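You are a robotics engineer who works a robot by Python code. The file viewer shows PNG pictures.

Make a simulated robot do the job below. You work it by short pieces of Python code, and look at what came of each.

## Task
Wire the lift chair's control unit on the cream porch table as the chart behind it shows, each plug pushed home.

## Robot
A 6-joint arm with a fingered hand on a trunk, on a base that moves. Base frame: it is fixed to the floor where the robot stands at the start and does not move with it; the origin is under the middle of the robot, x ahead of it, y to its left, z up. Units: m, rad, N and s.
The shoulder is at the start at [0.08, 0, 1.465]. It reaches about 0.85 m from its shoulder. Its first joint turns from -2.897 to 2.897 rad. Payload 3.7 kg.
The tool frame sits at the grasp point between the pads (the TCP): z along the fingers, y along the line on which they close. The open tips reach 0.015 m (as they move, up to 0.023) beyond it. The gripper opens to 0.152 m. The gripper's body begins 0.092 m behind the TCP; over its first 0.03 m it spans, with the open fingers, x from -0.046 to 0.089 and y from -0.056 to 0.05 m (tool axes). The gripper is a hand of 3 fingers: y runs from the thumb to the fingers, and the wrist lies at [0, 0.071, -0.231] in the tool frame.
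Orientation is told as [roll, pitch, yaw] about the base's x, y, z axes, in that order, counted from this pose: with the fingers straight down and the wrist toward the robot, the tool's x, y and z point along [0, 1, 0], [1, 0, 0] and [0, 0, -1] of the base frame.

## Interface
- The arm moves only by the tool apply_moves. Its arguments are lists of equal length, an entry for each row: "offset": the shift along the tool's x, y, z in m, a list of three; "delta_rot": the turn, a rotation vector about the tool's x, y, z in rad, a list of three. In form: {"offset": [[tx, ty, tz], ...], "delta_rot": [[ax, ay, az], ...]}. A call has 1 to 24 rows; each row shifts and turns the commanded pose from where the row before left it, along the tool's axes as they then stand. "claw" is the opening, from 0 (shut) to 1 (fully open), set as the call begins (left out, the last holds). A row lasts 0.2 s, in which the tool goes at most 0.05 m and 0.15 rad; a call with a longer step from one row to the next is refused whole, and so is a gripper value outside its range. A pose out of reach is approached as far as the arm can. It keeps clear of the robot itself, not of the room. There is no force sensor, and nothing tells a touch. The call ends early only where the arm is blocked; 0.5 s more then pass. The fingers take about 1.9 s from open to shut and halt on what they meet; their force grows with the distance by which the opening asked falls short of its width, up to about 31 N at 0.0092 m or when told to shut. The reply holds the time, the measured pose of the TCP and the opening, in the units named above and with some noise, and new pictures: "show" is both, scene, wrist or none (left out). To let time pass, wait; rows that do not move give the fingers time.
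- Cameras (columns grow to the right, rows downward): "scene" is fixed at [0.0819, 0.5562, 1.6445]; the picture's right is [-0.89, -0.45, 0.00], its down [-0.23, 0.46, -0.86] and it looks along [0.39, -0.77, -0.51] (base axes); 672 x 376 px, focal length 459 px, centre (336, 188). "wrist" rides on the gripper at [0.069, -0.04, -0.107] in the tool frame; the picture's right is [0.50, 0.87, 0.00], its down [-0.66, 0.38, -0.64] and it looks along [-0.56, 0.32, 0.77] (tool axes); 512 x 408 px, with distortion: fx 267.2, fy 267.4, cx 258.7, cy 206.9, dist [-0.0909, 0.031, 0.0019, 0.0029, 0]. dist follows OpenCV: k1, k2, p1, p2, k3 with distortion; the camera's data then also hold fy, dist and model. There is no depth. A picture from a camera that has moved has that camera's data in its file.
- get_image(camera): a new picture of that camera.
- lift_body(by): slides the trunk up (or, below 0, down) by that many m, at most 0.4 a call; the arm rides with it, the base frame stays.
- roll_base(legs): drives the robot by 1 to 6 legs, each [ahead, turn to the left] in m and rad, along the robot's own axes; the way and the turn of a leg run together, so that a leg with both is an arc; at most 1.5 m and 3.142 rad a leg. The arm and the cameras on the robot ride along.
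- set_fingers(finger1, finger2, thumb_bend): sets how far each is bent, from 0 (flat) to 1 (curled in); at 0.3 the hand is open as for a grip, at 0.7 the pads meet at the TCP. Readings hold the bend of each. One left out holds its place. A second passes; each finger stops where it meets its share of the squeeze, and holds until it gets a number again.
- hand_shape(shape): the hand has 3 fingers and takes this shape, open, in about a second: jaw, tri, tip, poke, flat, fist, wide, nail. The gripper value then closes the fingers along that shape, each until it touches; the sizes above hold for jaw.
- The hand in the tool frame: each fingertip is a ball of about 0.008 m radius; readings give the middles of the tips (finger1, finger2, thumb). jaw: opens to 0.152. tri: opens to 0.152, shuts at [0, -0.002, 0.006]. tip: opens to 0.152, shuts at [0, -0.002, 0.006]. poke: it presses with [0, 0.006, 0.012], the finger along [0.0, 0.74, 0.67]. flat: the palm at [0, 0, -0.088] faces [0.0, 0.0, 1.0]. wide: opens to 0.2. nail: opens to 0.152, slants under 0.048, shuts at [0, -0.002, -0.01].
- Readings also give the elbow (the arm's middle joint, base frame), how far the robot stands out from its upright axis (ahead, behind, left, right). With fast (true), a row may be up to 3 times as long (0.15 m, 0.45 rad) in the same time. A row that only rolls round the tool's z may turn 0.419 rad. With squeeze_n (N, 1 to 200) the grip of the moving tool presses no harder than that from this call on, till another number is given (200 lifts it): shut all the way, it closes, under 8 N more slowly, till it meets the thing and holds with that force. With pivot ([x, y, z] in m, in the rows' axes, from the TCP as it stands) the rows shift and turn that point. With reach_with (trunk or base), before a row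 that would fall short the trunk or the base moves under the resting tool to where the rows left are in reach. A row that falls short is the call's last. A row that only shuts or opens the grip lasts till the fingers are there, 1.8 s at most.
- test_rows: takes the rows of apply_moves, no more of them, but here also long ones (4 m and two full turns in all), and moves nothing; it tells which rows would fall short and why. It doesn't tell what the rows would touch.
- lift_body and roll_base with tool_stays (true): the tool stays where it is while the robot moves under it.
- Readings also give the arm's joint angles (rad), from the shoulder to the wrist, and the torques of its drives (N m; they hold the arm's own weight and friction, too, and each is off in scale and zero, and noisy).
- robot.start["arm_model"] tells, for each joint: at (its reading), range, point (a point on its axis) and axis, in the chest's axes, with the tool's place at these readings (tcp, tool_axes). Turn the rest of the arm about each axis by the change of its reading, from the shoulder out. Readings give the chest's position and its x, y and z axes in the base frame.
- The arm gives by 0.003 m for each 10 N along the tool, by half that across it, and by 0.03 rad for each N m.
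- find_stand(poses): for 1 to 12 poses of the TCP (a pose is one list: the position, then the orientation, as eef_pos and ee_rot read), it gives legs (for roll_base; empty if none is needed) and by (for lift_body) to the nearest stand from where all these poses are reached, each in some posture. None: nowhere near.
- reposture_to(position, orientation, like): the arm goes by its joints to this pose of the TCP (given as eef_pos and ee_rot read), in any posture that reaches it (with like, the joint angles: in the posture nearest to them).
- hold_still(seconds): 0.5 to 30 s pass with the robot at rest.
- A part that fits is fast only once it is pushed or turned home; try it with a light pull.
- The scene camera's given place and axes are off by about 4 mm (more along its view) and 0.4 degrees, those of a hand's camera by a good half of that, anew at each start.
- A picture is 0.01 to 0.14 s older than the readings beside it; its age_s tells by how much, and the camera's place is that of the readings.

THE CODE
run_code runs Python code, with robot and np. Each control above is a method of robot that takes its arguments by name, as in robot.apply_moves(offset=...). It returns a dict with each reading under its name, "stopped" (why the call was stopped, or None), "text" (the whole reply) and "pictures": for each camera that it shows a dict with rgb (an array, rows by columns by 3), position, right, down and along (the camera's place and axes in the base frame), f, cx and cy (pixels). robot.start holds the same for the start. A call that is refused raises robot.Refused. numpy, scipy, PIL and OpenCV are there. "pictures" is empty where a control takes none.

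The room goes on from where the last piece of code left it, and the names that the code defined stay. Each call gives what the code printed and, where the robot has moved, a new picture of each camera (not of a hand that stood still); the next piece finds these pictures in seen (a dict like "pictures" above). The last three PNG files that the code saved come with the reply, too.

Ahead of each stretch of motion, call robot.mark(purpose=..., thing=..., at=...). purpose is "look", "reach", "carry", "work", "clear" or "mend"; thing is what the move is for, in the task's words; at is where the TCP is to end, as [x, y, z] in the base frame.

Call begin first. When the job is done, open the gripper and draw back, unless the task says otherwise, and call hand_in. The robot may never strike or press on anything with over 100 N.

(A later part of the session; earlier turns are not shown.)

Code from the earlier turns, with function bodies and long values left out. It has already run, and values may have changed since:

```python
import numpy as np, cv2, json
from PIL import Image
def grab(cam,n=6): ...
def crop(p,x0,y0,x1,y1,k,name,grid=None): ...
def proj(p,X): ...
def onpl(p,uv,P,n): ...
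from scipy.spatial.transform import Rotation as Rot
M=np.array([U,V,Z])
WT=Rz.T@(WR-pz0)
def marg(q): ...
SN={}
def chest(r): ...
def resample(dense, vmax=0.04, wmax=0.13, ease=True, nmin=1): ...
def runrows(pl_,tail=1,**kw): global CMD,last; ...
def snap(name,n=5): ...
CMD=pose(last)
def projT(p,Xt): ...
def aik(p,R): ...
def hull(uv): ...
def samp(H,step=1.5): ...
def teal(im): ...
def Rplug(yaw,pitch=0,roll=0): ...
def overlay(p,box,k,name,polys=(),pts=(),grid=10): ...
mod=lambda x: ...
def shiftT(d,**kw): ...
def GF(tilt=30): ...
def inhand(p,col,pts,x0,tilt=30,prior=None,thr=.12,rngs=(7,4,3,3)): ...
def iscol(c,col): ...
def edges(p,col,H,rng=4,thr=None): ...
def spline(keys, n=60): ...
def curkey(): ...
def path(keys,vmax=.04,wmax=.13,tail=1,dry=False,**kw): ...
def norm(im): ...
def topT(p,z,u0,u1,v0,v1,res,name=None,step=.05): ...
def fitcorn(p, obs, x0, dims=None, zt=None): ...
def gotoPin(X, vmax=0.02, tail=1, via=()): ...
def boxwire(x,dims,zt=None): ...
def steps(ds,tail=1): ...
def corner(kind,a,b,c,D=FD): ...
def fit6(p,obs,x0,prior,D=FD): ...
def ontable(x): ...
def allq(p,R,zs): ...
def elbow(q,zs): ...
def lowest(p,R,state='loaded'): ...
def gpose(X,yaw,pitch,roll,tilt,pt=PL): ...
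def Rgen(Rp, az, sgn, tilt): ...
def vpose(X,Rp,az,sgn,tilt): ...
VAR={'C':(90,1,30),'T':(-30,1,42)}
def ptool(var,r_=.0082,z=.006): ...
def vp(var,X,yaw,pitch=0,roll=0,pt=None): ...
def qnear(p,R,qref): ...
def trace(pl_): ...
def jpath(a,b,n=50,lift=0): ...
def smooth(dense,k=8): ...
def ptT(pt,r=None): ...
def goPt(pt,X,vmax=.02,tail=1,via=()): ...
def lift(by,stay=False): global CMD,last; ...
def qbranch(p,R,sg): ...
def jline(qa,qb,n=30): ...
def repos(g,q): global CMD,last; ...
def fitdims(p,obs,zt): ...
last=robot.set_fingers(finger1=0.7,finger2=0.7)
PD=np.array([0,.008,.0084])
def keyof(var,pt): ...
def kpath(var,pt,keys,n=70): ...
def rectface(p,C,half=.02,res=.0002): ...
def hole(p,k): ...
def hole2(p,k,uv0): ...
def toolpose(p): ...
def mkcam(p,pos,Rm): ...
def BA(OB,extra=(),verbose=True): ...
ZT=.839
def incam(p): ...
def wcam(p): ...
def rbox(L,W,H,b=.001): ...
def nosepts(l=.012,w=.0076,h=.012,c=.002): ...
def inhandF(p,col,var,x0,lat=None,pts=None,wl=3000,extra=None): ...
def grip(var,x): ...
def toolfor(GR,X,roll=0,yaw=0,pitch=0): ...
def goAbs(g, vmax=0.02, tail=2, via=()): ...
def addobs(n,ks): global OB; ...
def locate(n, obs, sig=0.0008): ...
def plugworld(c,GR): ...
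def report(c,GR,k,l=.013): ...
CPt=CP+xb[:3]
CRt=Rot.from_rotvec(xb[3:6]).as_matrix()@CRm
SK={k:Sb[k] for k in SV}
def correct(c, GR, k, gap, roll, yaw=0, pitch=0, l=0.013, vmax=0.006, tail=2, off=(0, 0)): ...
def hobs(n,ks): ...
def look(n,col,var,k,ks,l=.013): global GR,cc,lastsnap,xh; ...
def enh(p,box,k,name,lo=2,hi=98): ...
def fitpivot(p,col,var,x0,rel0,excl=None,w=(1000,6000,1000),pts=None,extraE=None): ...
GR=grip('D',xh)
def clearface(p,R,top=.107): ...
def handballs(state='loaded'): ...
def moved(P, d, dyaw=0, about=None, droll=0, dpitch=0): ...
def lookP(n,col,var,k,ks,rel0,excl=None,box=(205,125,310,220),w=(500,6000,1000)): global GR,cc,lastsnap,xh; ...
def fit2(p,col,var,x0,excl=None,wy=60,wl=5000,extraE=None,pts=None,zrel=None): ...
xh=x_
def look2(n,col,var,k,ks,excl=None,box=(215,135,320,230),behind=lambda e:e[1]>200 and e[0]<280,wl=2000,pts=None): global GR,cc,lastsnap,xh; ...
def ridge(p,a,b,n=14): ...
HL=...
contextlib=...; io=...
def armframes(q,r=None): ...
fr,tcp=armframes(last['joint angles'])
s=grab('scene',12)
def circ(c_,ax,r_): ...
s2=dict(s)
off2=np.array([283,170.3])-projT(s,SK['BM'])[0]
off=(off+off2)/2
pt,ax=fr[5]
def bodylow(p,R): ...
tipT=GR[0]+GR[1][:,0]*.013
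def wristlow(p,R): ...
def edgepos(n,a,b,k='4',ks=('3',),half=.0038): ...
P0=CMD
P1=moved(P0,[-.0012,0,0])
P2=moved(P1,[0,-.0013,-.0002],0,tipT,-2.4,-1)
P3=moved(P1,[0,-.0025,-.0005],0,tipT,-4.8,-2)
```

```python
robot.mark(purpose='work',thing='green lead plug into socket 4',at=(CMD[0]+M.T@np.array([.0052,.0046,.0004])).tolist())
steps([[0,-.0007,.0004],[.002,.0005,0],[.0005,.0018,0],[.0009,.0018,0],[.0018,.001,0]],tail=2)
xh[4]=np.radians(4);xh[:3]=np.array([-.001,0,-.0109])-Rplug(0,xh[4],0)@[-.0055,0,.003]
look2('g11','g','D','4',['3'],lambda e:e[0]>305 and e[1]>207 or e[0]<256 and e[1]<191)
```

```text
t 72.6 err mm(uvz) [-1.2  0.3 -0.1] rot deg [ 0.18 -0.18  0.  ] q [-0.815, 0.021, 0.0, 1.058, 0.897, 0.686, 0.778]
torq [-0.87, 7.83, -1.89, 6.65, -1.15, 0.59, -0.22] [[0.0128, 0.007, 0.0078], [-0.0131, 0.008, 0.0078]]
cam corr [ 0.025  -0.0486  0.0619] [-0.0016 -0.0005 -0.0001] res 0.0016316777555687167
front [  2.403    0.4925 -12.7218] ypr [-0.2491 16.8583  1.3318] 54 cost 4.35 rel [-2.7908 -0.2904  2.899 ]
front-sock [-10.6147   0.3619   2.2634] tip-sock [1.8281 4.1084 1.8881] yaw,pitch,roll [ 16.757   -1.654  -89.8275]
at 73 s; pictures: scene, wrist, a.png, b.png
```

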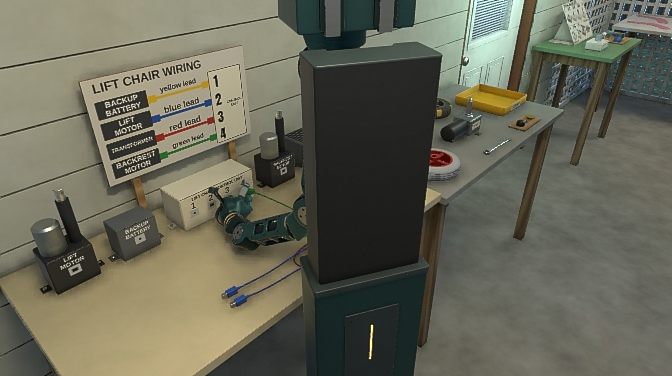

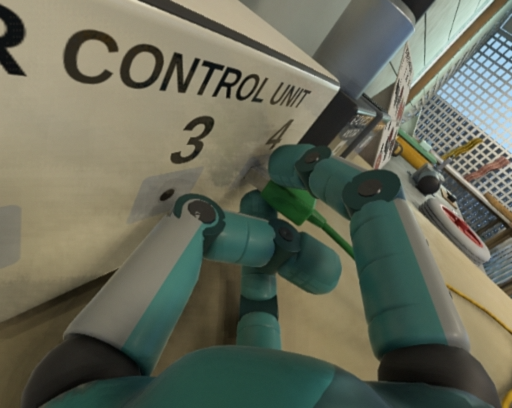

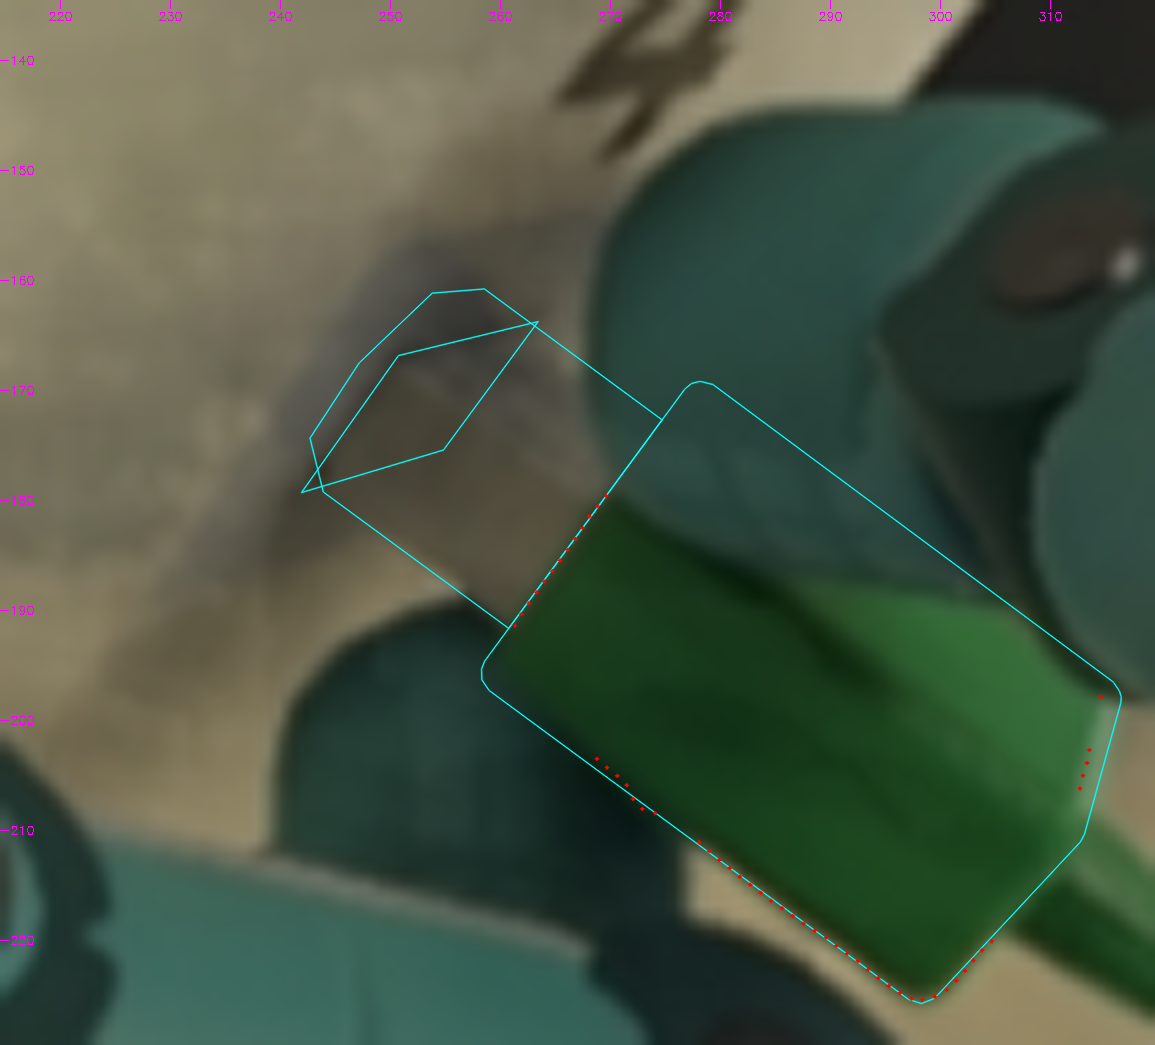

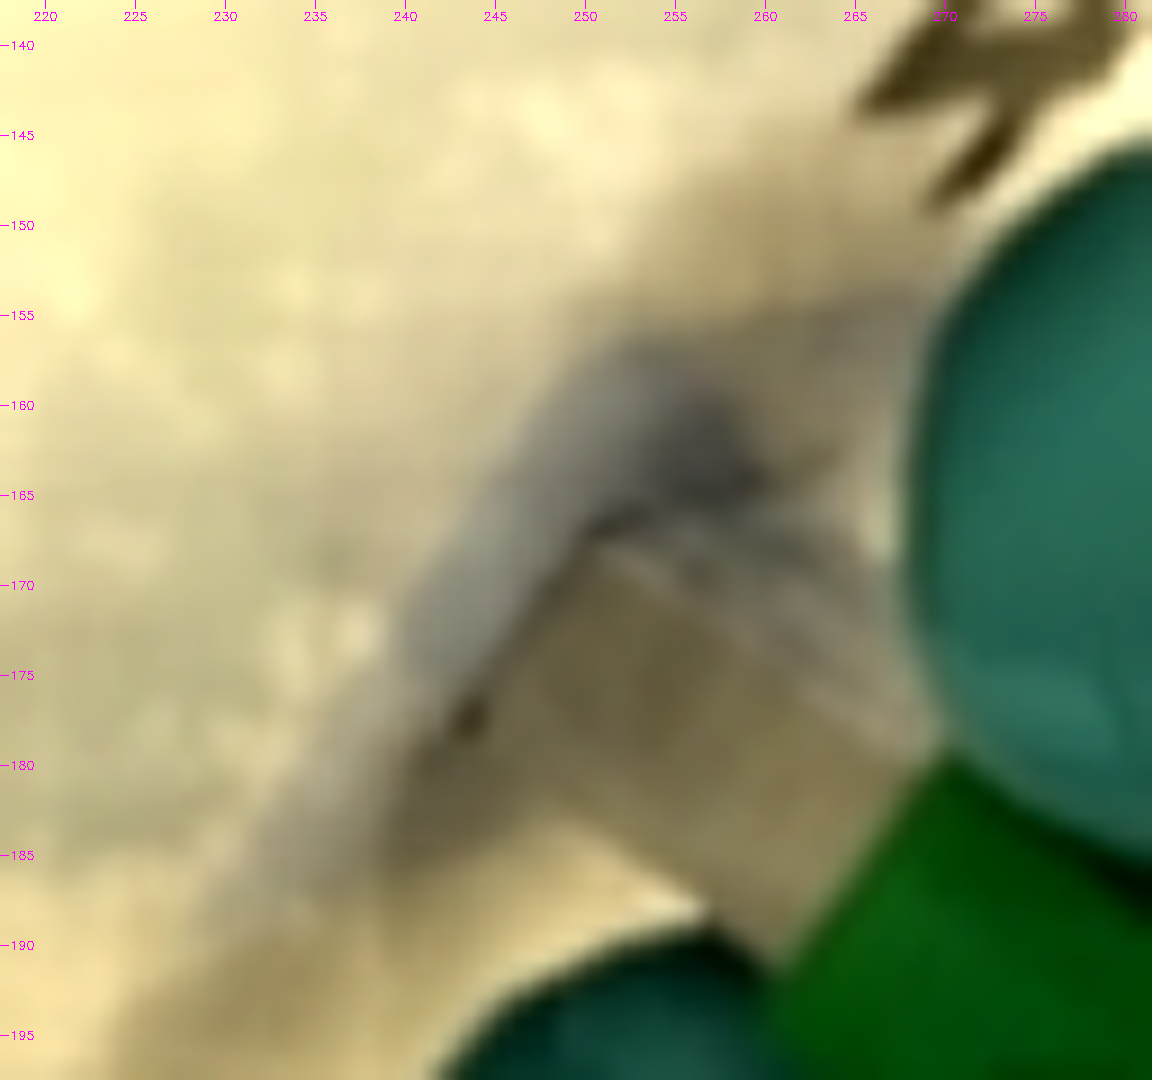

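```python
T=[]
for n in ['g0','g2','g3b','g4','g5','g6','g7','g8']:
    c=wcam(SN[n]);topT(c,ZT+.002,.6,.86,-.54,-.2,.0009,'t.png');im=np.array(Image.open('t.png'))[...,:3].copy();cv2.putText(im,n,(5,im.shape[0]-8),0,.7,(255,255,255),2);T.append(im)
Image.fromarray(np.vstack([np.hstack(T[:4]),np.hstack(T[4:])])).save('a.png')
s=grab('scene',12);SN['S11']=s;crop(s,235,175,310,225,14,'b.png',10)
crop(SN['g11'],0,0,512,408,2,'c.png',20)
```

```text
at 73 s; pictures: a.png, b.png, c.png
```

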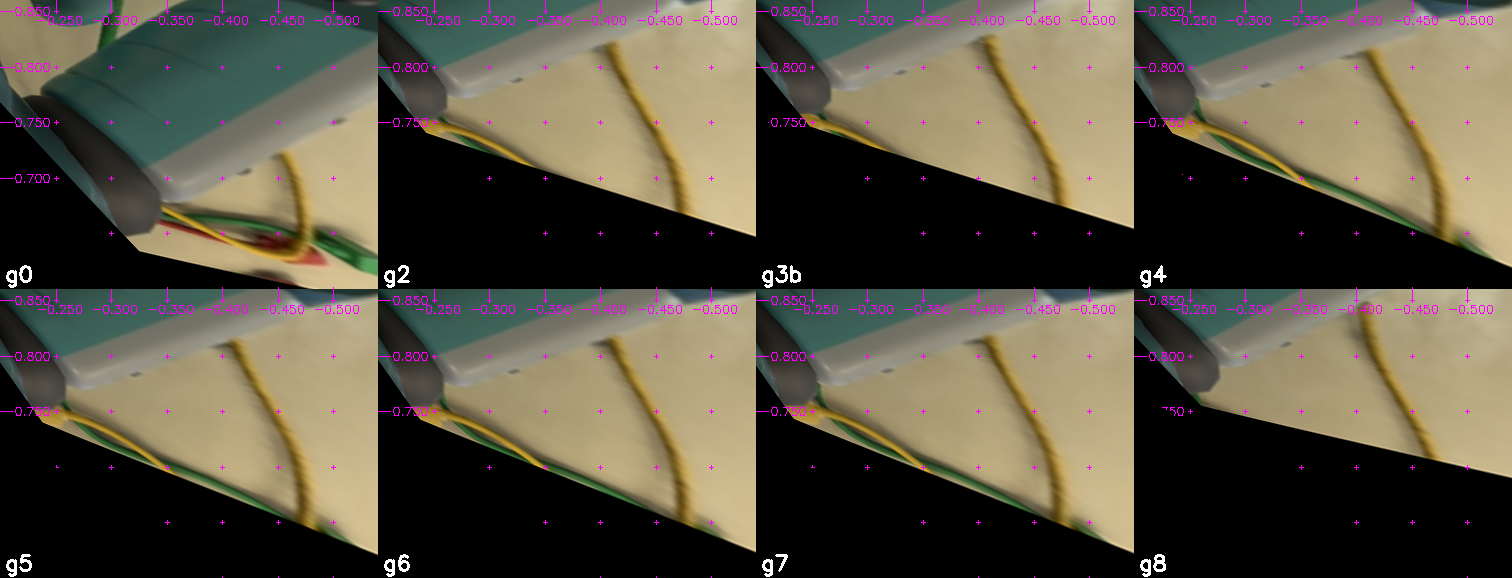

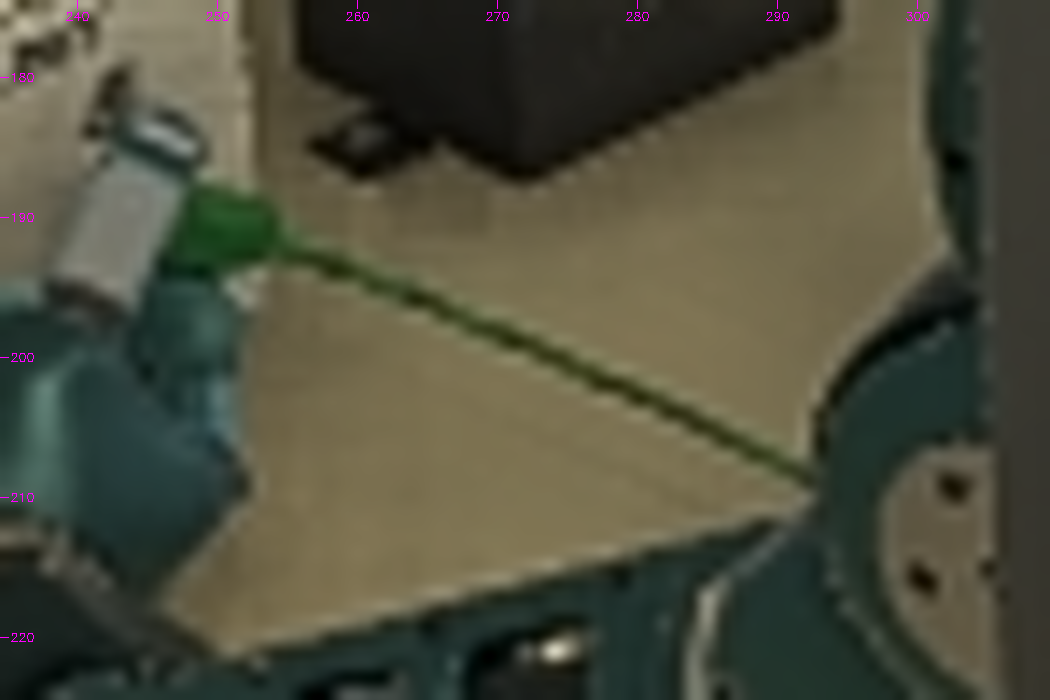

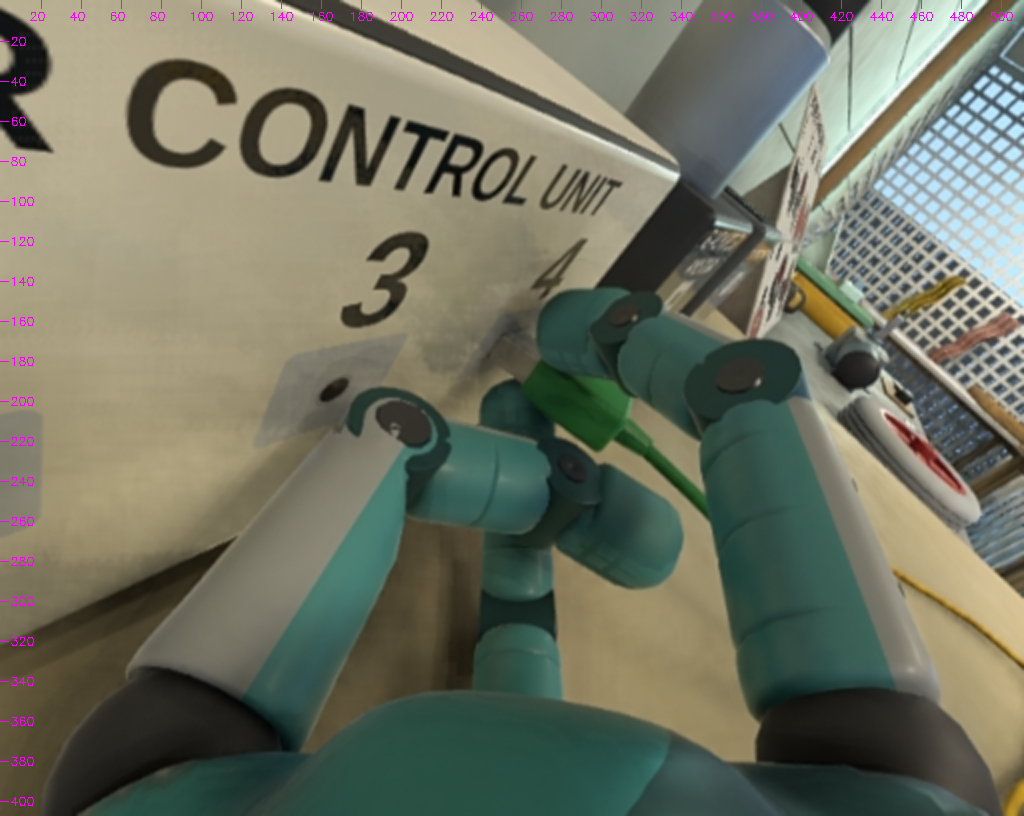

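```python
for n in ['b2','b3','c0','c1','c2','c3','e0','e1','e2','e3','e4','f3','f4','f5','g0','g1','g2','g3','g7','g8','g9','g10','g11']:
    r=SN[n]['r'];print(n,r['t'],r.get('bend'),r['opening'],r['fingertips'],r['joint torques'])
print(robot.start.keys());print(robot.start['text'][:1500])
```

```text
b2 14.1 [0.6, 0.6, 1.0] 0.0386 [[0.0231, 0.0136, 0.0066], [-0.0232, 0.0139, 0.0058], [0.0003, 0.029, -0.0399]] [-0.79, 6.41, -1.94, 6.47, -0.33, -0.1, 0.04]
b3 15.2 [0.63, 0.64, 1.0] 0.0422 [[0.0145, 0.0083, 0.0113], [-0.014, 0.0083, 0.0114], [0.0003, 0.029, -0.0399]] [0.04, 3.23, -1.92, 2.43, -1.33, 1.05, 0.06]
c0 16.7 [0.64, 0.64, 0.99] 0.0431 [[0.0119, 0.007, 0.0122], [-0.0128, 0.0069, 0.0121], [0.0003, 0.029, -0.0399]] [-0.73, 7.82, -1.87, 6.07, -0.27, -0.12, 0.06]
c1 19.8 [0.64, 0.64, 1.0] 0.043 [[0.0119, 0.007, 0.0122], [-0.0128, 0.0069, 0.0121], [0.0003, 0.029, -0.0399]] [-0.34, 10.27, -1.88, 6.51, -0.27, -0.19, 0.0]
c2 20.9 [0.64, 0.64, 0.99] 0.043 [[0.0119, 0.007, 0.0122], [-0.0128, 0.0069, 0.0121], [0.0003, 0.029, -0.0399]] [-0.8, 9.15, -1.92, 5.38, -0.43, -0.16, 0.05]
c3 22.1 [0.6, 0.6, 1.0] 0.0397 [[0.024, 0.0139, 0.0065], [-0.0237, 0.0134, 0.0072], [0.0003, 0.029, -0.0399]] [-0.51, 10.56, -1.9, 6.18, -0.27, -0.08, 0.02]
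e0 38.5 [0.6, 0.91, 0.6] 0.032 [[0.0235, 0.0124, 0.006], [0.0193, -0.0106, -0.0291], [0.0002, -0.0274, 0.005]] [-0.59, 6.63, -1.9, 7.06, -0.05, 0.44, -0.11]
e1 39.8 [0.6, 1.0, 0.37] 0.0324 [[0.0235, 0.0124, 0.006], [0.0185, -0.0112, -0.0474], [-0.0004, -0.0276, 0.006]] [-0.18, 7.06, -1.94, 7.0, -0.16, -0.13, -0.05]
e2 40.5 [0.6, 1.0, 0.37] 0.0324 [[0.0235, 0.0124, 0.006], [0.0185, -0.0112, -0.0474], [-0.0004, -0.0276, 0.006]] [-0.52, 7.17, -1.91, 6.52, 0.0, -0.08, -0.14]
e3 41.8 [0.61, 1.0, 0.9] 0.0146 [[0.0189, 0.0106, 0.012], [0.0182, -0.0112, -0.0481], [0.0004, 0.0151, -0.0114]] [-0.33, 5.93, -1.93, 5.04, -0.09, -0.28, 0.14]
e4 42.8 [0.61, 1.0, 0.88] 0.0146 [[0.0189, 0.0106, 0.012], [0.0182, -0.0112, -0.0481], [0.0004, 0.0151, -0.0114]] [-0.08, 6.5, -1.87, 7.25, -0.05, 0.35, -0.16]
f3 52.1 [0.63, 0.63, 1.0] 0.038 [[0.0197, 0.0106, 0.0064], [-0.0206, 0.0113, 0.0059], [0.0003, 0.0297, -0.0398]] [-0.47, 6.15, -1.92, 6.74, -0.5, -0.25, -0.07]
f4 53.2 [0.65, 0.65, 1.0] 0.0396 [[0.0144, 0.0083, 0.0088], [-0.0139, 0.008, 0.008], [0.0003, 0.0297, -0.0398]] [-0.52, 6.55, -1.88, 6.64, -0.67, -0.4, 0.05]
f5 54.3 [0.65, 0.65, 1.0] 0.0398 [[0.0144, 0.0083, 0.0088], [-0.0139, 0.008, 0.008], [0.0003, 0.0297, -0.0398]] [-0.44, 7.28, -1.93, 7.07, -0.76, -0.73, 0.05]
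g0 58.4 [0.65, 0.65, 1.0] 0.0395 [[0.0144, 0.0083, 0.0088], [-0.0139, 0.008, 0.008], [0.0003, 0.0297, -0.0398]] [-0.09, 2.83, -1.9, 6.86, -0.9, 0.41, -0.22]
g1 60.4 [0.65, 0.65, 1.0] 0.0395 [[0.0144, 0.0083, 0.0088], [-0.0139, 0.008, 0.008], [0.0003, 0.0297, -0.0398]] [-0.72, 5.4, -1.87, 6.55, -0.84, 0.62, -0.23]
g2 61.9 [0.65, 0.65, 1.0] 0.0396 [[0.0144, 0.0083, 0.0088], [-0.0139, 0.008, 0.008], [0.0003, 0.0297, -0.0398]] [-0.63, 6.81, -1.87, 6.55, -1.01, 0.62, -0.2]
g3 62.9 [0.66, 0.66, 1.0] 0.0393 [[0.0128, 0.007, 0.0078], [-0.0129, 0.008, 0.0081], [0.0003, 0.0297, -0.0398]] [-0.83, 6.8, -1.92, 6.59, -0.98, 0.44, -0.21]
g7 67.0 [0.66, 0.66, 1.0] 0.0392 [[0.0128, 0.007, 0.0078], [-0.0129, 0.008, 0.0081], [0.0003, 0.0297, -0.0398]] [-0.98, 8.3, -1.9, 6.17, -1.17, 0.42, -0.17]
g8 68.4 [0.66, 0.66, 1.0] 0.039 [[0.0128, 0.007, 0.0078], [-0.0129, 0.008, 0.0081], [0.0003, 0.0297, -0.0398]] [-1.17, 6.35, -1.91, 6.58, -0.89, 0.69, -0.2]
g9 69.7 [0.66, 0.66, 1.0] 0.039 [[0.0128, 0.007, 0.0078], [-0.0129, 0.008, 0.0081], [0.0003, 0.0297, -0.0398]] [-1.01, 7.08, -1.91, 6.44, -0.98, 0.57, -0.16]
g10 71.0 [0.66, 0.66, 1.0] 0.039 [[0.0128, 0.007, 0.0078], [-0.0132, 0.0077, 0.008], [0.0003, 0.0297, -0.0398]] [-0.61, 6.35, -1.89, 6.49, -0.81, 0.71, -0.18]
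g11 72.6 [0.66, 0.66, 1.0] 0.039 [[0.0128, 0.007, 0.0078], [-0.0131, 0.008, 0.0078], [0.0003, 0.0297, -0.0398]] [-0.87, 7.83, -1.89, 6.65, -1.15, 0.59, -0.22]
dict_keys(['stopped', 'text', 't', 'eef_pos', 'ee_rot', 'opening', 'shape', 'bend', 'fingertips', 'joint angles', 'joint torques', 'elbow', 'trunk travel left (down, up)', 'robot x, y, heading', 'stands out', 'chest position', 'chest axes', 'pictures', 'arm_model'])
t: 0.0
eef_pos: [-0.0548, -0.4629, 1.0974]
ee_rot: [0.001, 0.0, 0.0]
opening: 0.1518
shape: jaw
bend: [0.3, 0.3, 0.3]
fingertips: [[0.0733, 0.0416, 0.0061], [-0.0734, 0.0415, 0.0061], [-0.0001, -0.0842, 0.0059]]
joint angles: [1.707, 0.637, 0.0, 1.524, -0.749, -1.932, -2.065]
joint torques: [-0.48, 14.35, -1.91, 5.97, -0.74, 0.2, 0.01]
elbow: [0.0481, -0.2302, 1.2116]
trunk travel left (down, up): [-0.825, 0.015]
robot x, y, heading: [-0.0001, 0.0006, -0.002]
stands out: [0.268, 0.268, 0.304, 0.549]
chest position: [0.0006, 0.0004, 1.4653]
chest axes: [[1.0, 0.0, 0.0], [0.0, 1.0, 0.0002], [0.0, -0.0002, 1.0]]
at 73 s; pictures: none, as the robot has not moved
```

```python
def facetile(n,k='4',ks=('3',),half=.013,res=.00007,cw=None):
    if cw is None:
        with contextlib.redirect_stdout(io.StringIO()): cw=locate(n,hobs(n,ks))
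    im,Y,Zz=rectface(cw,SK[k],half,res);im=im.astype(float);a,b=np.percentile(im,1),np.percentile(im,97)
    im=np.clip((im-a)/(b-a)*255,0,255).astype(np.uint8).copy();N=im.shape[0]//2
    f=lambda y,z:(int(round(N-y/res)),int(round(N-z/res)))
    if k in('2','4','LM','BM'): cv2.rectangle(im,f(.0066,.00455),f(-.0066,-.00455),(0,255,255),1)
    else: cv2.circle(im,(N,N),int(.00325/res),(0,255,255),1)
    cv2.putText(im,n,(5,20),0,.7,(255,0,255),2);return im
p=grab('wrist',16);p['r']=last;SN['g11']=p
T=[facetile(n) for n in ['g1','g3c','g5','g6','g7','g8','g9','g10','g11']]
Image.fromarray(np.vstack([np.hstack(T[i:i+3]) for i in(0,3,6)])).save('a.png')
edgepos('g11',(253,169.5),(266,178.7))
```

```text
g11 edge at u=0 (v,z) [8.8 5.3] yaw 20.7 A [-2.4  7.9  5.5] pinch [-14.1   2.3   2.6] [253.31   169.0119] [266.7362 177.5412]
at 73 s; pictures: a.png
```

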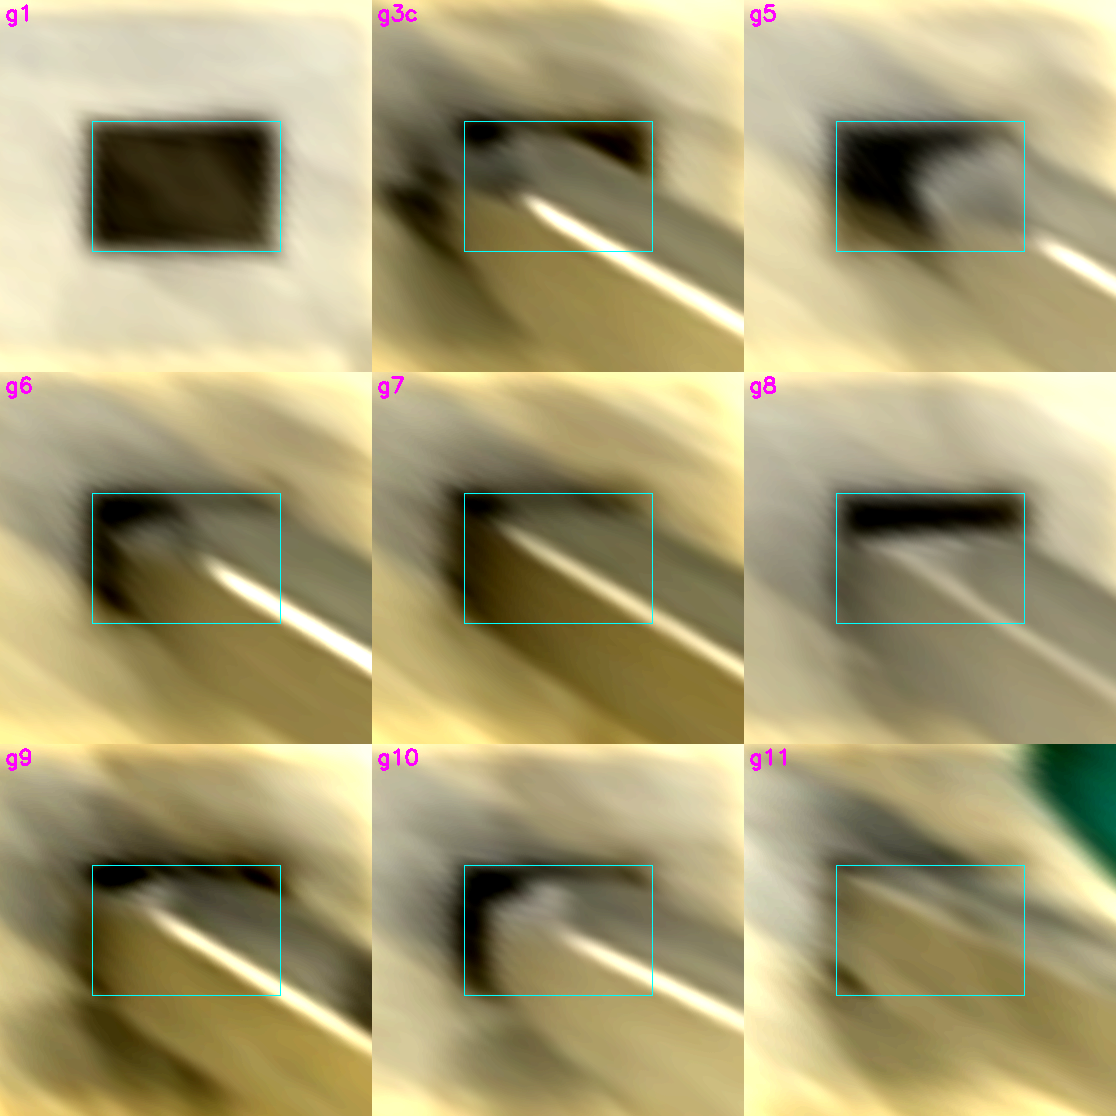

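```python
robot.mark(purpose='mend',thing='green lead plug at socket 4',at=(CMD[0]+M.T@np.array([0,.004,-.0011])).tolist())
steps([[0,0,-.0011],[0,.002,0],[0,.002,0]],tail=2)
xh[4]=np.radians(6);xh[:3]=np.array([-.001,0,-.0109])-Rplug(0,xh[4],0)@[-.0025,0,.003]
look2('g12','g','D','4',['3'],lambda e:e[0]>312 and e[1]>209 or e[0]<262 and e[1]<193,box=(225,140,330,235))
Image.fromarray(np.hstack([facetile('g11'),facetile('g12')])).save('c.png')
```

```text
t 73.7 err mm(uvz) [-1.5  1.4  0.9] rot deg [ 0.18 -0.18  0.  ] q [-0.834, 0.028, 0.0, 1.045, 0.911, 0.702, 0.77]
torq [-0.66, 7.53, -1.89, 6.66, -0.97, 0.55, -0.2] [[0.0128, 0.007, 0.0078], [-0.0131, 0.008, 0.0078]]
cam corr [0.8354 0.0223 0.5284] [-0.011  -0.0139  0.0117] res 0.022512248523753442
front [  0.934    0.7836 -13.0194] ypr [-0.9893 15.7935  1.977 ] 49 cost 9.18 rel [-1.3401 -0.5744  2.7444]
front-sock [-11.3841   4.8109   2.128 ] tip-sock [1.1294 8.3283 1.9288] yaw,pitch,roll [ 15.6998  -0.8783 -89.4127]
at 74 s; pictures: scene, wrist, a.png, b.png, c.png
```

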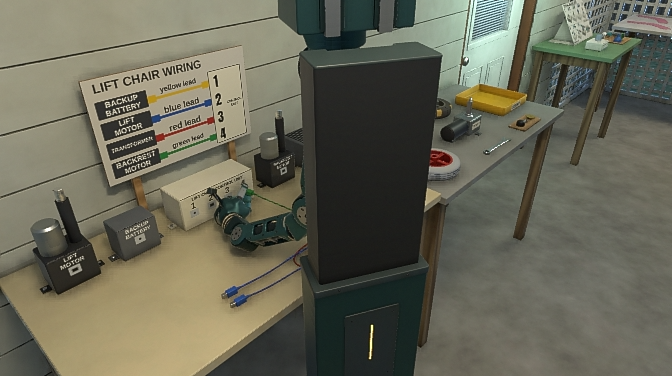

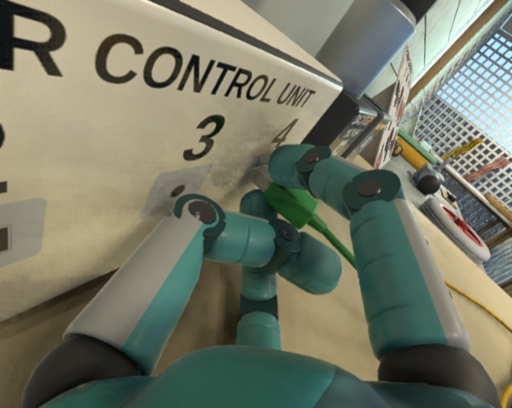

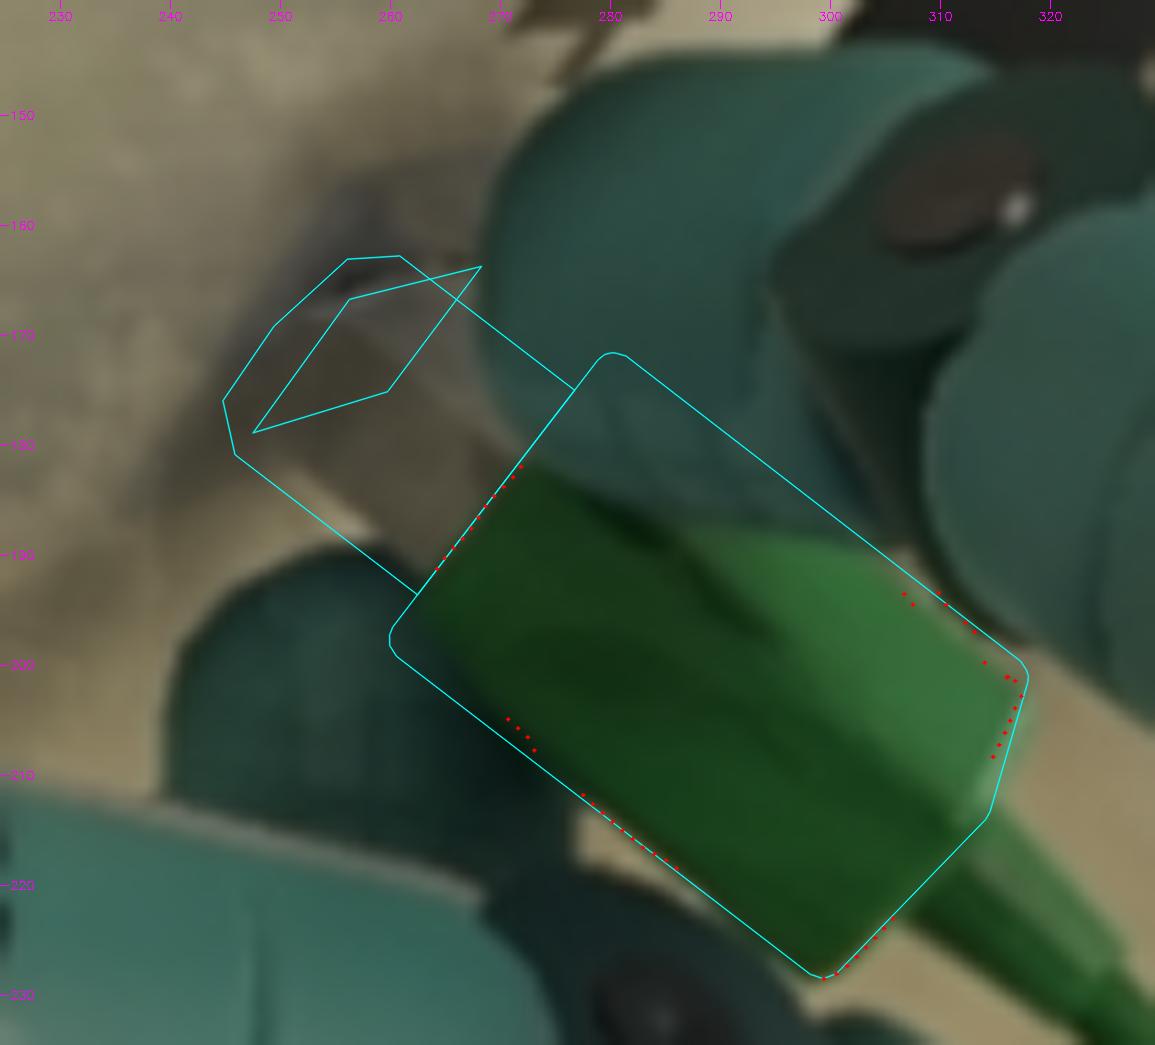

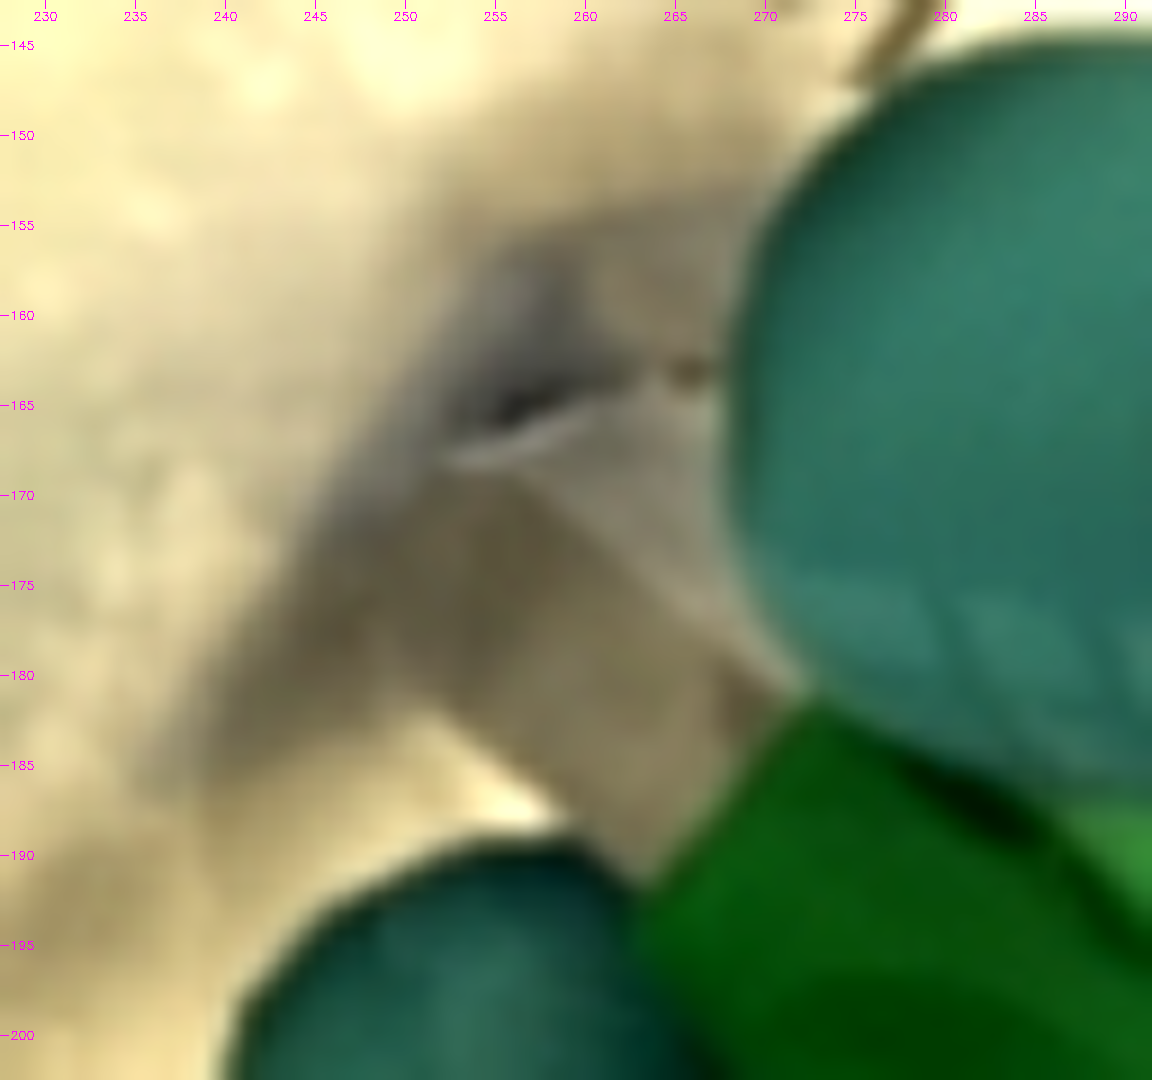

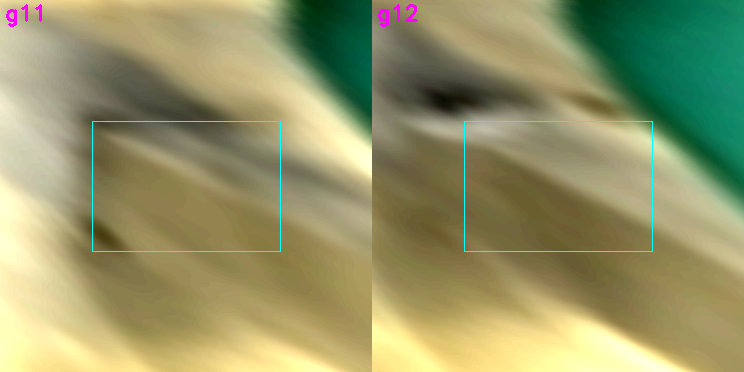

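```python
VAR['E']=(90,-1,52)
np.set_printoptions(precision=3,suppress=True,linewidth=170)
```

```text
at 74 s; pictures: none, as the robot has not moved
```

```python
def table(var,X,yaw,pitch,roll,zss=(1.27,1.31,1.35,1.39,1.43,1.47)):
    p,R=vp(var,X,yaw,pitch,roll,PD);c,A=chest(last);out={1:[],-1:[]}
    for zs in zss:
        cz=c.copy();cz[2]=zs;sol=aik(A.T@(p-cz),A.T@R)
        for sg in(1,-1):
            s_=[q for q in sol if q[5]*sg>0]
            out[sg].append('  --   ' if not s_ else f'{marg(s_[0]):5.2f}/{abs(s_[0][5]):.1f}')
    return '+ '+' '.join(out[1])+'  | - '+' '.join(out[-1])
for var in('E',):
  for k,roll in [('4',-90),('BM',-90),('2',-90),('LM',-90),('1',0),('3',0),('BB',0),('TR',0),('4',0),('2',0),('BM',0),('LM',0)]:
    print(k,roll,table(var,SK[k]-[.02,0,0],0,0,roll))
  for nm,X,yaw in [('set',(.93,-.19,.851),10),('y1',(.88,-.38,.85),0),('y2',(.73,-.22,.85),90),('g2',(.645,-.505,.85),-100),('b1',(.69,.11,.85),95),('r1',(.645,-.445,.85),-100)]:
    print(nm,table(var,X,yaw,0,0))
```

```text
4 -90 +  0.76/0.1  0.77/0.2  0.62/0.3  0.45/0.5  0.23/0.7   --     | -  0.17/0.1  0.15/0.2 -0.04/0.3 -0.11/0.5 -0.16/0.7   --   
BM -90 + -0.12/0.7  0.13/0.7  0.24/0.7  0.15/0.8 -0.02/1.0   --     | -  0.88/0.7  1.05/0.7  0.89/0.7  0.71/0.8  0.54/1.0   --   
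2 -90 +  0.39/0.6  0.37/0.6  0.31/0.7  0.21/0.8  0.02/0.9   --     | - -0.12/0.6  0.16/0.6  0.42/0.7  0.64/0.8  0.46/0.9   --   
LM -90 +   --      --      --      --      --      --     | -   --      --      --      --      --      --   
1 0 +  0.39/0.6  0.46/0.5  0.48/0.5  0.47/0.5  0.41/0.6  0.31/0.7  | -  0.46/0.6  0.60/0.5  0.75/0.5  0.92/0.5  0.78/0.6  0.57/0.7
3 0 + -0.07/0.3  0.12/0.2  0.69/0.1  0.29/0.2  0.07/0.3 -0.01/0.5  | -  0.06/0.3  0.25/0.2  0.69/0.1  0.15/0.2 -0.06/0.3 -0.13/0.5
BB 0 +  0.01/1.0  0.03/0.9  0.03/0.9  0.02/0.9 -0.02/1.0 -0.11/1.1  | -  0.83/1.0  0.96/0.9  1.08/0.9  1.06/0.9  0.98/1.0  0.62/1.1
TR 0 + -0.15/1.1 -0.15/1.1 -0.17/1.1   --      --      --     | -  0.90/1.1  0.90/1.1  0.71/1.1   --      --      --   
4 0 +  0.43/0.5  0.57/0.4  0.62/0.3  0.59/0.4  0.51/0.4  0.39/0.6  | -  0.43/0.5  0.57/0.4  0.72/0.3  0.89/0.4  0.61/0.4  0.39/0.6
2 0 +  0.35/0.4  0.55/0.3  0.70/0.2  0.70/0.3  0.49/0.4  0.28/0.5  | -  0.41/0.4  0.55/0.3  0.70/0.2  0.72/0.3  0.37/0.4  0.19/0.5
BM 0 +  0.06/0.9  0.08/0.9  0.09/0.9  0.08/0.9  0.04/0.9 -0.03/1.0  | -  0.73/0.9  0.87/0.9  1.02/0.9  1.13/0.9  1.01/0.9  0.81/1.0
LM 0 + -0.18/1.1 -0.19/1.1   --      --      --      --     | -  0.87/1.1  0.69/1.1   --      --      --      --   
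set +  0.08/0.9  0.09/0.9  0.08/0.9  0.05/0.9 -0.00/1.0 -0.08/1.0  | -  0.52/0.9  0.68/0.9  0.84/0.9  0.93/0.9  0.93/1.0  0.81/1.0
y1 + -0.26/1.2 -0.26/1.2 -0.27/1.2 -0.28/1.2 -0.32/1.3 -0.39/1.3  | -  0.79/1.2  0.79/1.2  0.78/1.2  0.76/1.2  0.73/1.3  0.45/1.3
y2 + -1.68/2.6 -1.71/2.7 -1.68/2.6 -1.56/2.5   --      --     | - -0.64/2.6 -0.66/2.7 -0.63/2.6 -0.52/2.5   --      --   
g2 +  0.14/0.8  0.15/0.8  0.14/0.8  0.11/0.8  0.05/0.9 -0.04/1.0  | -  0.58/0.8  0.74/0.8  0.90/0.8  1.00/0.8  0.88/0.9  0.75/1.0
b1 + -0.80/1.8 -0.81/1.8 -0.81/1.8 -0.81/1.8 -0.81/1.8 -0.79/1.8  | -  0.24/1.8  0.24/1.8  0.23/1.8  0.23/1.8  0.24/1.8  0.25/1.8
r1 + -0.04/1.0 -0.04/1.0 -0.05/1.0 -0.08/1.0 -0.12/1.1 -0.18/1.1  | -  0.48/1.0  0.63/1.0  0.80/1.0  0.87/1.0  0.93/1.1  0.87/1.1
at 74 s; pictures: none, as the robot has not moved
```

```python
robot.mark(purpose='mend',thing='green lead plug, set down to grip it anew',at=(M.T@np.array([.93,-.17,.853])).tolist())
steps([[-.004,0,0],[-.008,0,.001],[-.004,0,.001]],tail=0)
last=robot.set_fingers(finger1=.75,finger2=.75)
print(last['t'],last['bend'],last['fingertips'],last['opening'])
p=snap('g13',8)
Image.fromarray(np.hstack([cv2.resize(SN[n]['rgb'][130:245,225:345],None,fx=6,fy=6,interpolation=cv2.INTER_CUBIC) for n in('g12','g13')])).save('a.png')
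```

```text
t 74.7 err mm(uvz) [-1.2  0.3  0.2] rot deg [ 0.14 -0.13  0.12] q [-0.852, -0.026, 0.0, 1.114, 0.946, 0.705, 0.738]
75.7 [0.68, 0.67, 1.0] [[0.0109, 0.0063, 0.0072], [-0.0125, 0.0068, 0.0072], [0.0003, 0.0297, -0.0398]] 0.0384
at 76 s; pictures: scene, wrist, a.png
```

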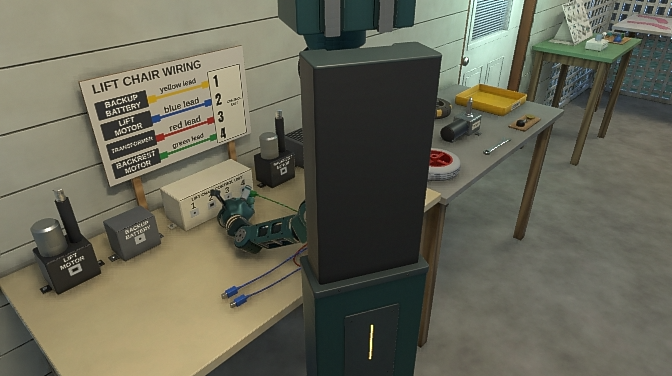

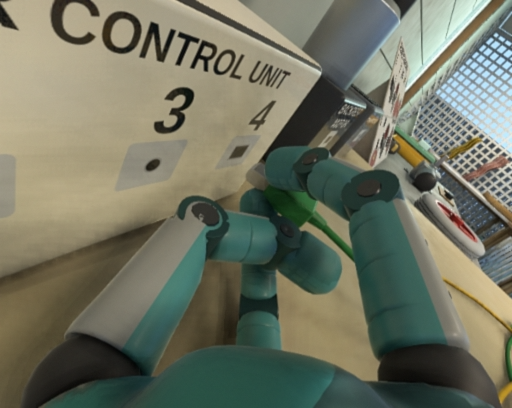

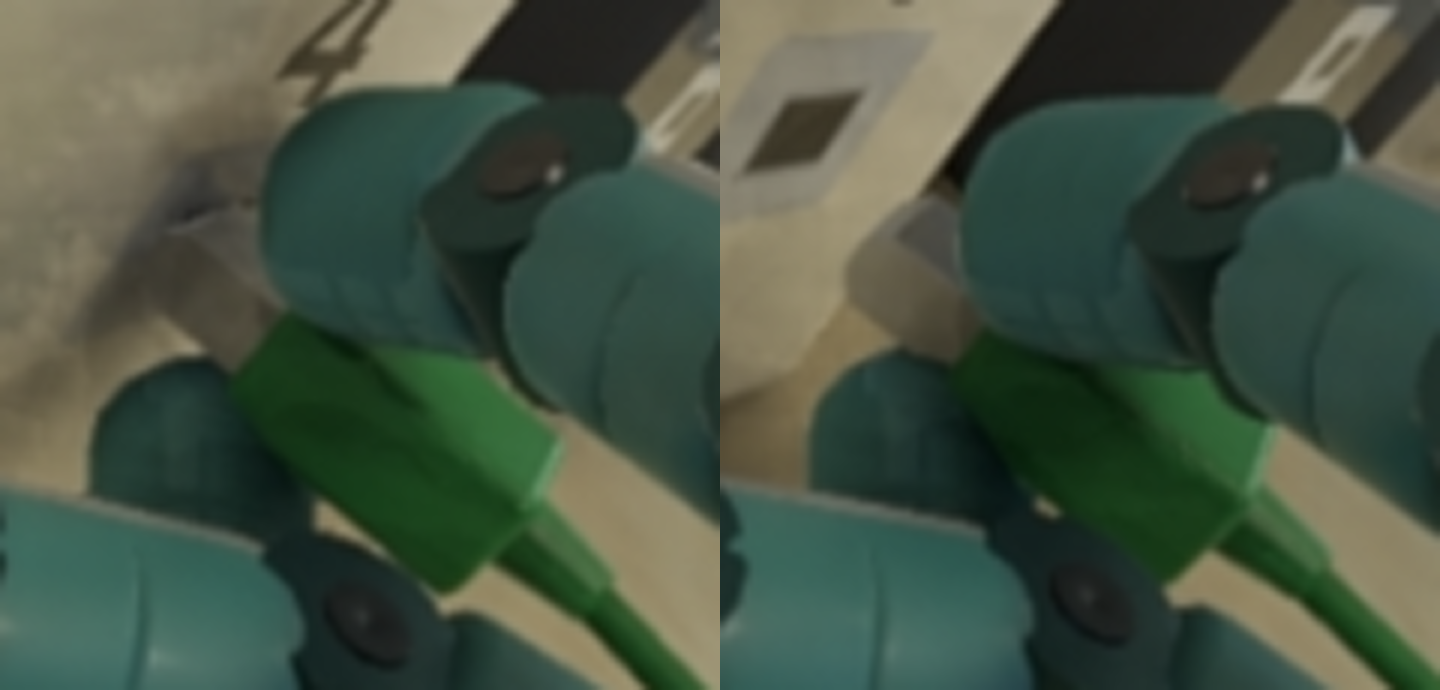

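```python
print(keyof('D',PD))
def show(pl_,state='near',k=2):
    m,qs=trace(pl_);print('margin',m,len(pl_))
    if qs is None: return
    for (p,R),q in list(zip(pl_,qs))[::k]+[(pl_[-1],qs[-1])]:
        print(np.round(q[[0,1,3,4,5,6]],2),np.round(M@(p+R@PD),3),{k:round(v*1e3) for k,v in lowest(p,R,state).items()},clearface(p,R))
    print('max dq',np.abs(np.diff(qs,axis=0)).max(0))
for fin in [(.935,-.15,.860,0,10,0),(.935,-.14,.860,-5,14,0)]:
    dense=kpath('D',PD,[(.955,-.16,.888,6,3,-62),(.942,-.155,.872,3,8,-28),fin])
    pl_=resample(dense,.03,.13);show(pl_)
```

```text
[  0.975  -0.166   0.893  -0.155  -1.627 -91.766]
margin 0.25650851238327377 15
[-0.85 -0.03  1.12  0.96  0.7   0.72] [ 0.975 -0.166  0.893] {'f': 0, 'b': 1, 'c': 103} {'fing': 9, 'thumb': 9, 'b': 9, 'c': 9}
[-0.84 -0.11  1.29  0.99  0.59  0.82] [ 0.968 -0.164  0.892] {'f': 3, 'b': 15, 'c': 121} {'fing': 9, 'thumb': 9, 'b': 9, 'c': 9}
[-0.78 -0.21  1.49  1.01  0.44  1.  ] [ 0.958 -0.161  0.889] {'f': 8, 'b': 34, 'c': 143} {'fing': 9, 'thumb': 9, 'b': 9, 'c': 9}
[-0.72 -0.27  1.62  1.04  0.32  1.2 ] [ 0.951 -0.159  0.885] {'f': 12, 'b': 49, 'c': 156} {'fing': 9, 'thumb': 9, 'b': 9, 'c': 9}
[-0.62 -0.31  1.7   0.92  0.22  1.56] [ 0.946 -0.157  0.878] {'f': 10, 'b': 57, 'c': 157} {'fing': 9, 'thumb': 9, 'b': 9, 'c': 9}
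[-0.49 -0.33  1.74  0.15  0.12  2.57] [ 0.941 -0.154  0.871] {'f': 10, 'b': 61, 'c': 149} {'fing': 9, 'thumb': 9, 'b': 9, 'c': 9}
[-0.32 -0.34  1.75  2.18 -0.21  0.78] [ 0.937 -0.152  0.864] {'f': 11, 'b': 61, 'c': 134} {'fing': 9, 'thumb': 9, 'b': 9, 'c': 9}
[-0.2  -0.33  1.73  1.98 -0.33  1.12] [ 0.935 -0.15   0.86 ] {'f': 12, 'b': 58, 'c': 119} {'fing': 9, 'thumb': 9, 'b': 9, 'c': 9}
[-0.2  -0.33  1.73  1.98 -0.33  1.12] [ 0.935 -0.15   0.86 ] {'f': 12, 'b': 58, 'c': 119} {'fing': 9, 'thumb': 9, 'b': 9, 'c': 9}
max dq [0.085 0.055 0.    0.112 2.411 0.256 2.293]
margin -0.08038925553431397 15
[-0.85 -0.03  1.12  0.96  0.7   0.72] [ 0.975 -0.166  0.893] {'f': 0, 'b': 1, 'c': 103} {'fing': 9, 'thumb': 9, 'b': 9, 'c': 9}
[-0.84 -0.11  1.29  0.99  0.59  0.82] [ 0.968 -0.164  0.892] {'f': 3, 'b': 15, 'c': 121} {'fing': 9, 'thumb': 9, 'b': 9, 'c': 9}
[-0.78 -0.21  1.49  1.01  0.44  1.  ] [ 0.958 -0.161  0.889] {'f': 8, 'b': 34, 'c': 143} {'fing': 9, 'thumb': 9, 'b': 9, 'c': 9}
[-0.71 -0.27  1.63  1.05  0.32  1.2 ] [ 0.951 -0.159  0.885] {'f': 12, 'b': 49, 'c': 156} {'fing': 9, 'thumb': 9, 'b': 9, 'c': 9}
[-0.61 -0.31  1.71  0.93  0.2   1.55] [ 0.946 -0.157  0.878] {'f': 10, 'b': 58, 'c': 157} {'fing': 9, 'thumb': 9, 'b': 9, 'c': 9}
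[-0.49 -0.33  1.74  0.19  0.13  2.53] [ 0.941 -0.154  0.87 ] {'f': 10, 'b': 61, 'c': 149} {'fing': 9, 'thumb': 9, 'b': 9, 'c': 9}
[-0.4  -0.35  1.72 -0.23  0.2  -3.08] [ 0.937 -0.147  0.864] {'f': 10, 'b': 58, 'c': 131} {'fing': 9, 'thumb': 9, 'b': 9, 'c': 9}
[-0.37 -0.35  1.68 -0.19  0.28 -2.96] [ 0.935 -0.14   0.86 ] {'f': 11, 'b': 51, 'c': 114} {'fing': 9, 'thumb': 9, 'b': 9, 'c': 9}
[-0.37 -0.35  1.68 -0.19  0.28 -2.96] [ 0.935 -0.14   0.86 ] {'f': 11, 'b': 51, 'c': 114} {'fing': 9, 'thumb': 9, 'b': 9, 'c': 9}
max dq [0.063 0.056 0.    0.112 0.479 0.079 6.068]
at 76 s; pictures: none, as the robot has not moved
```

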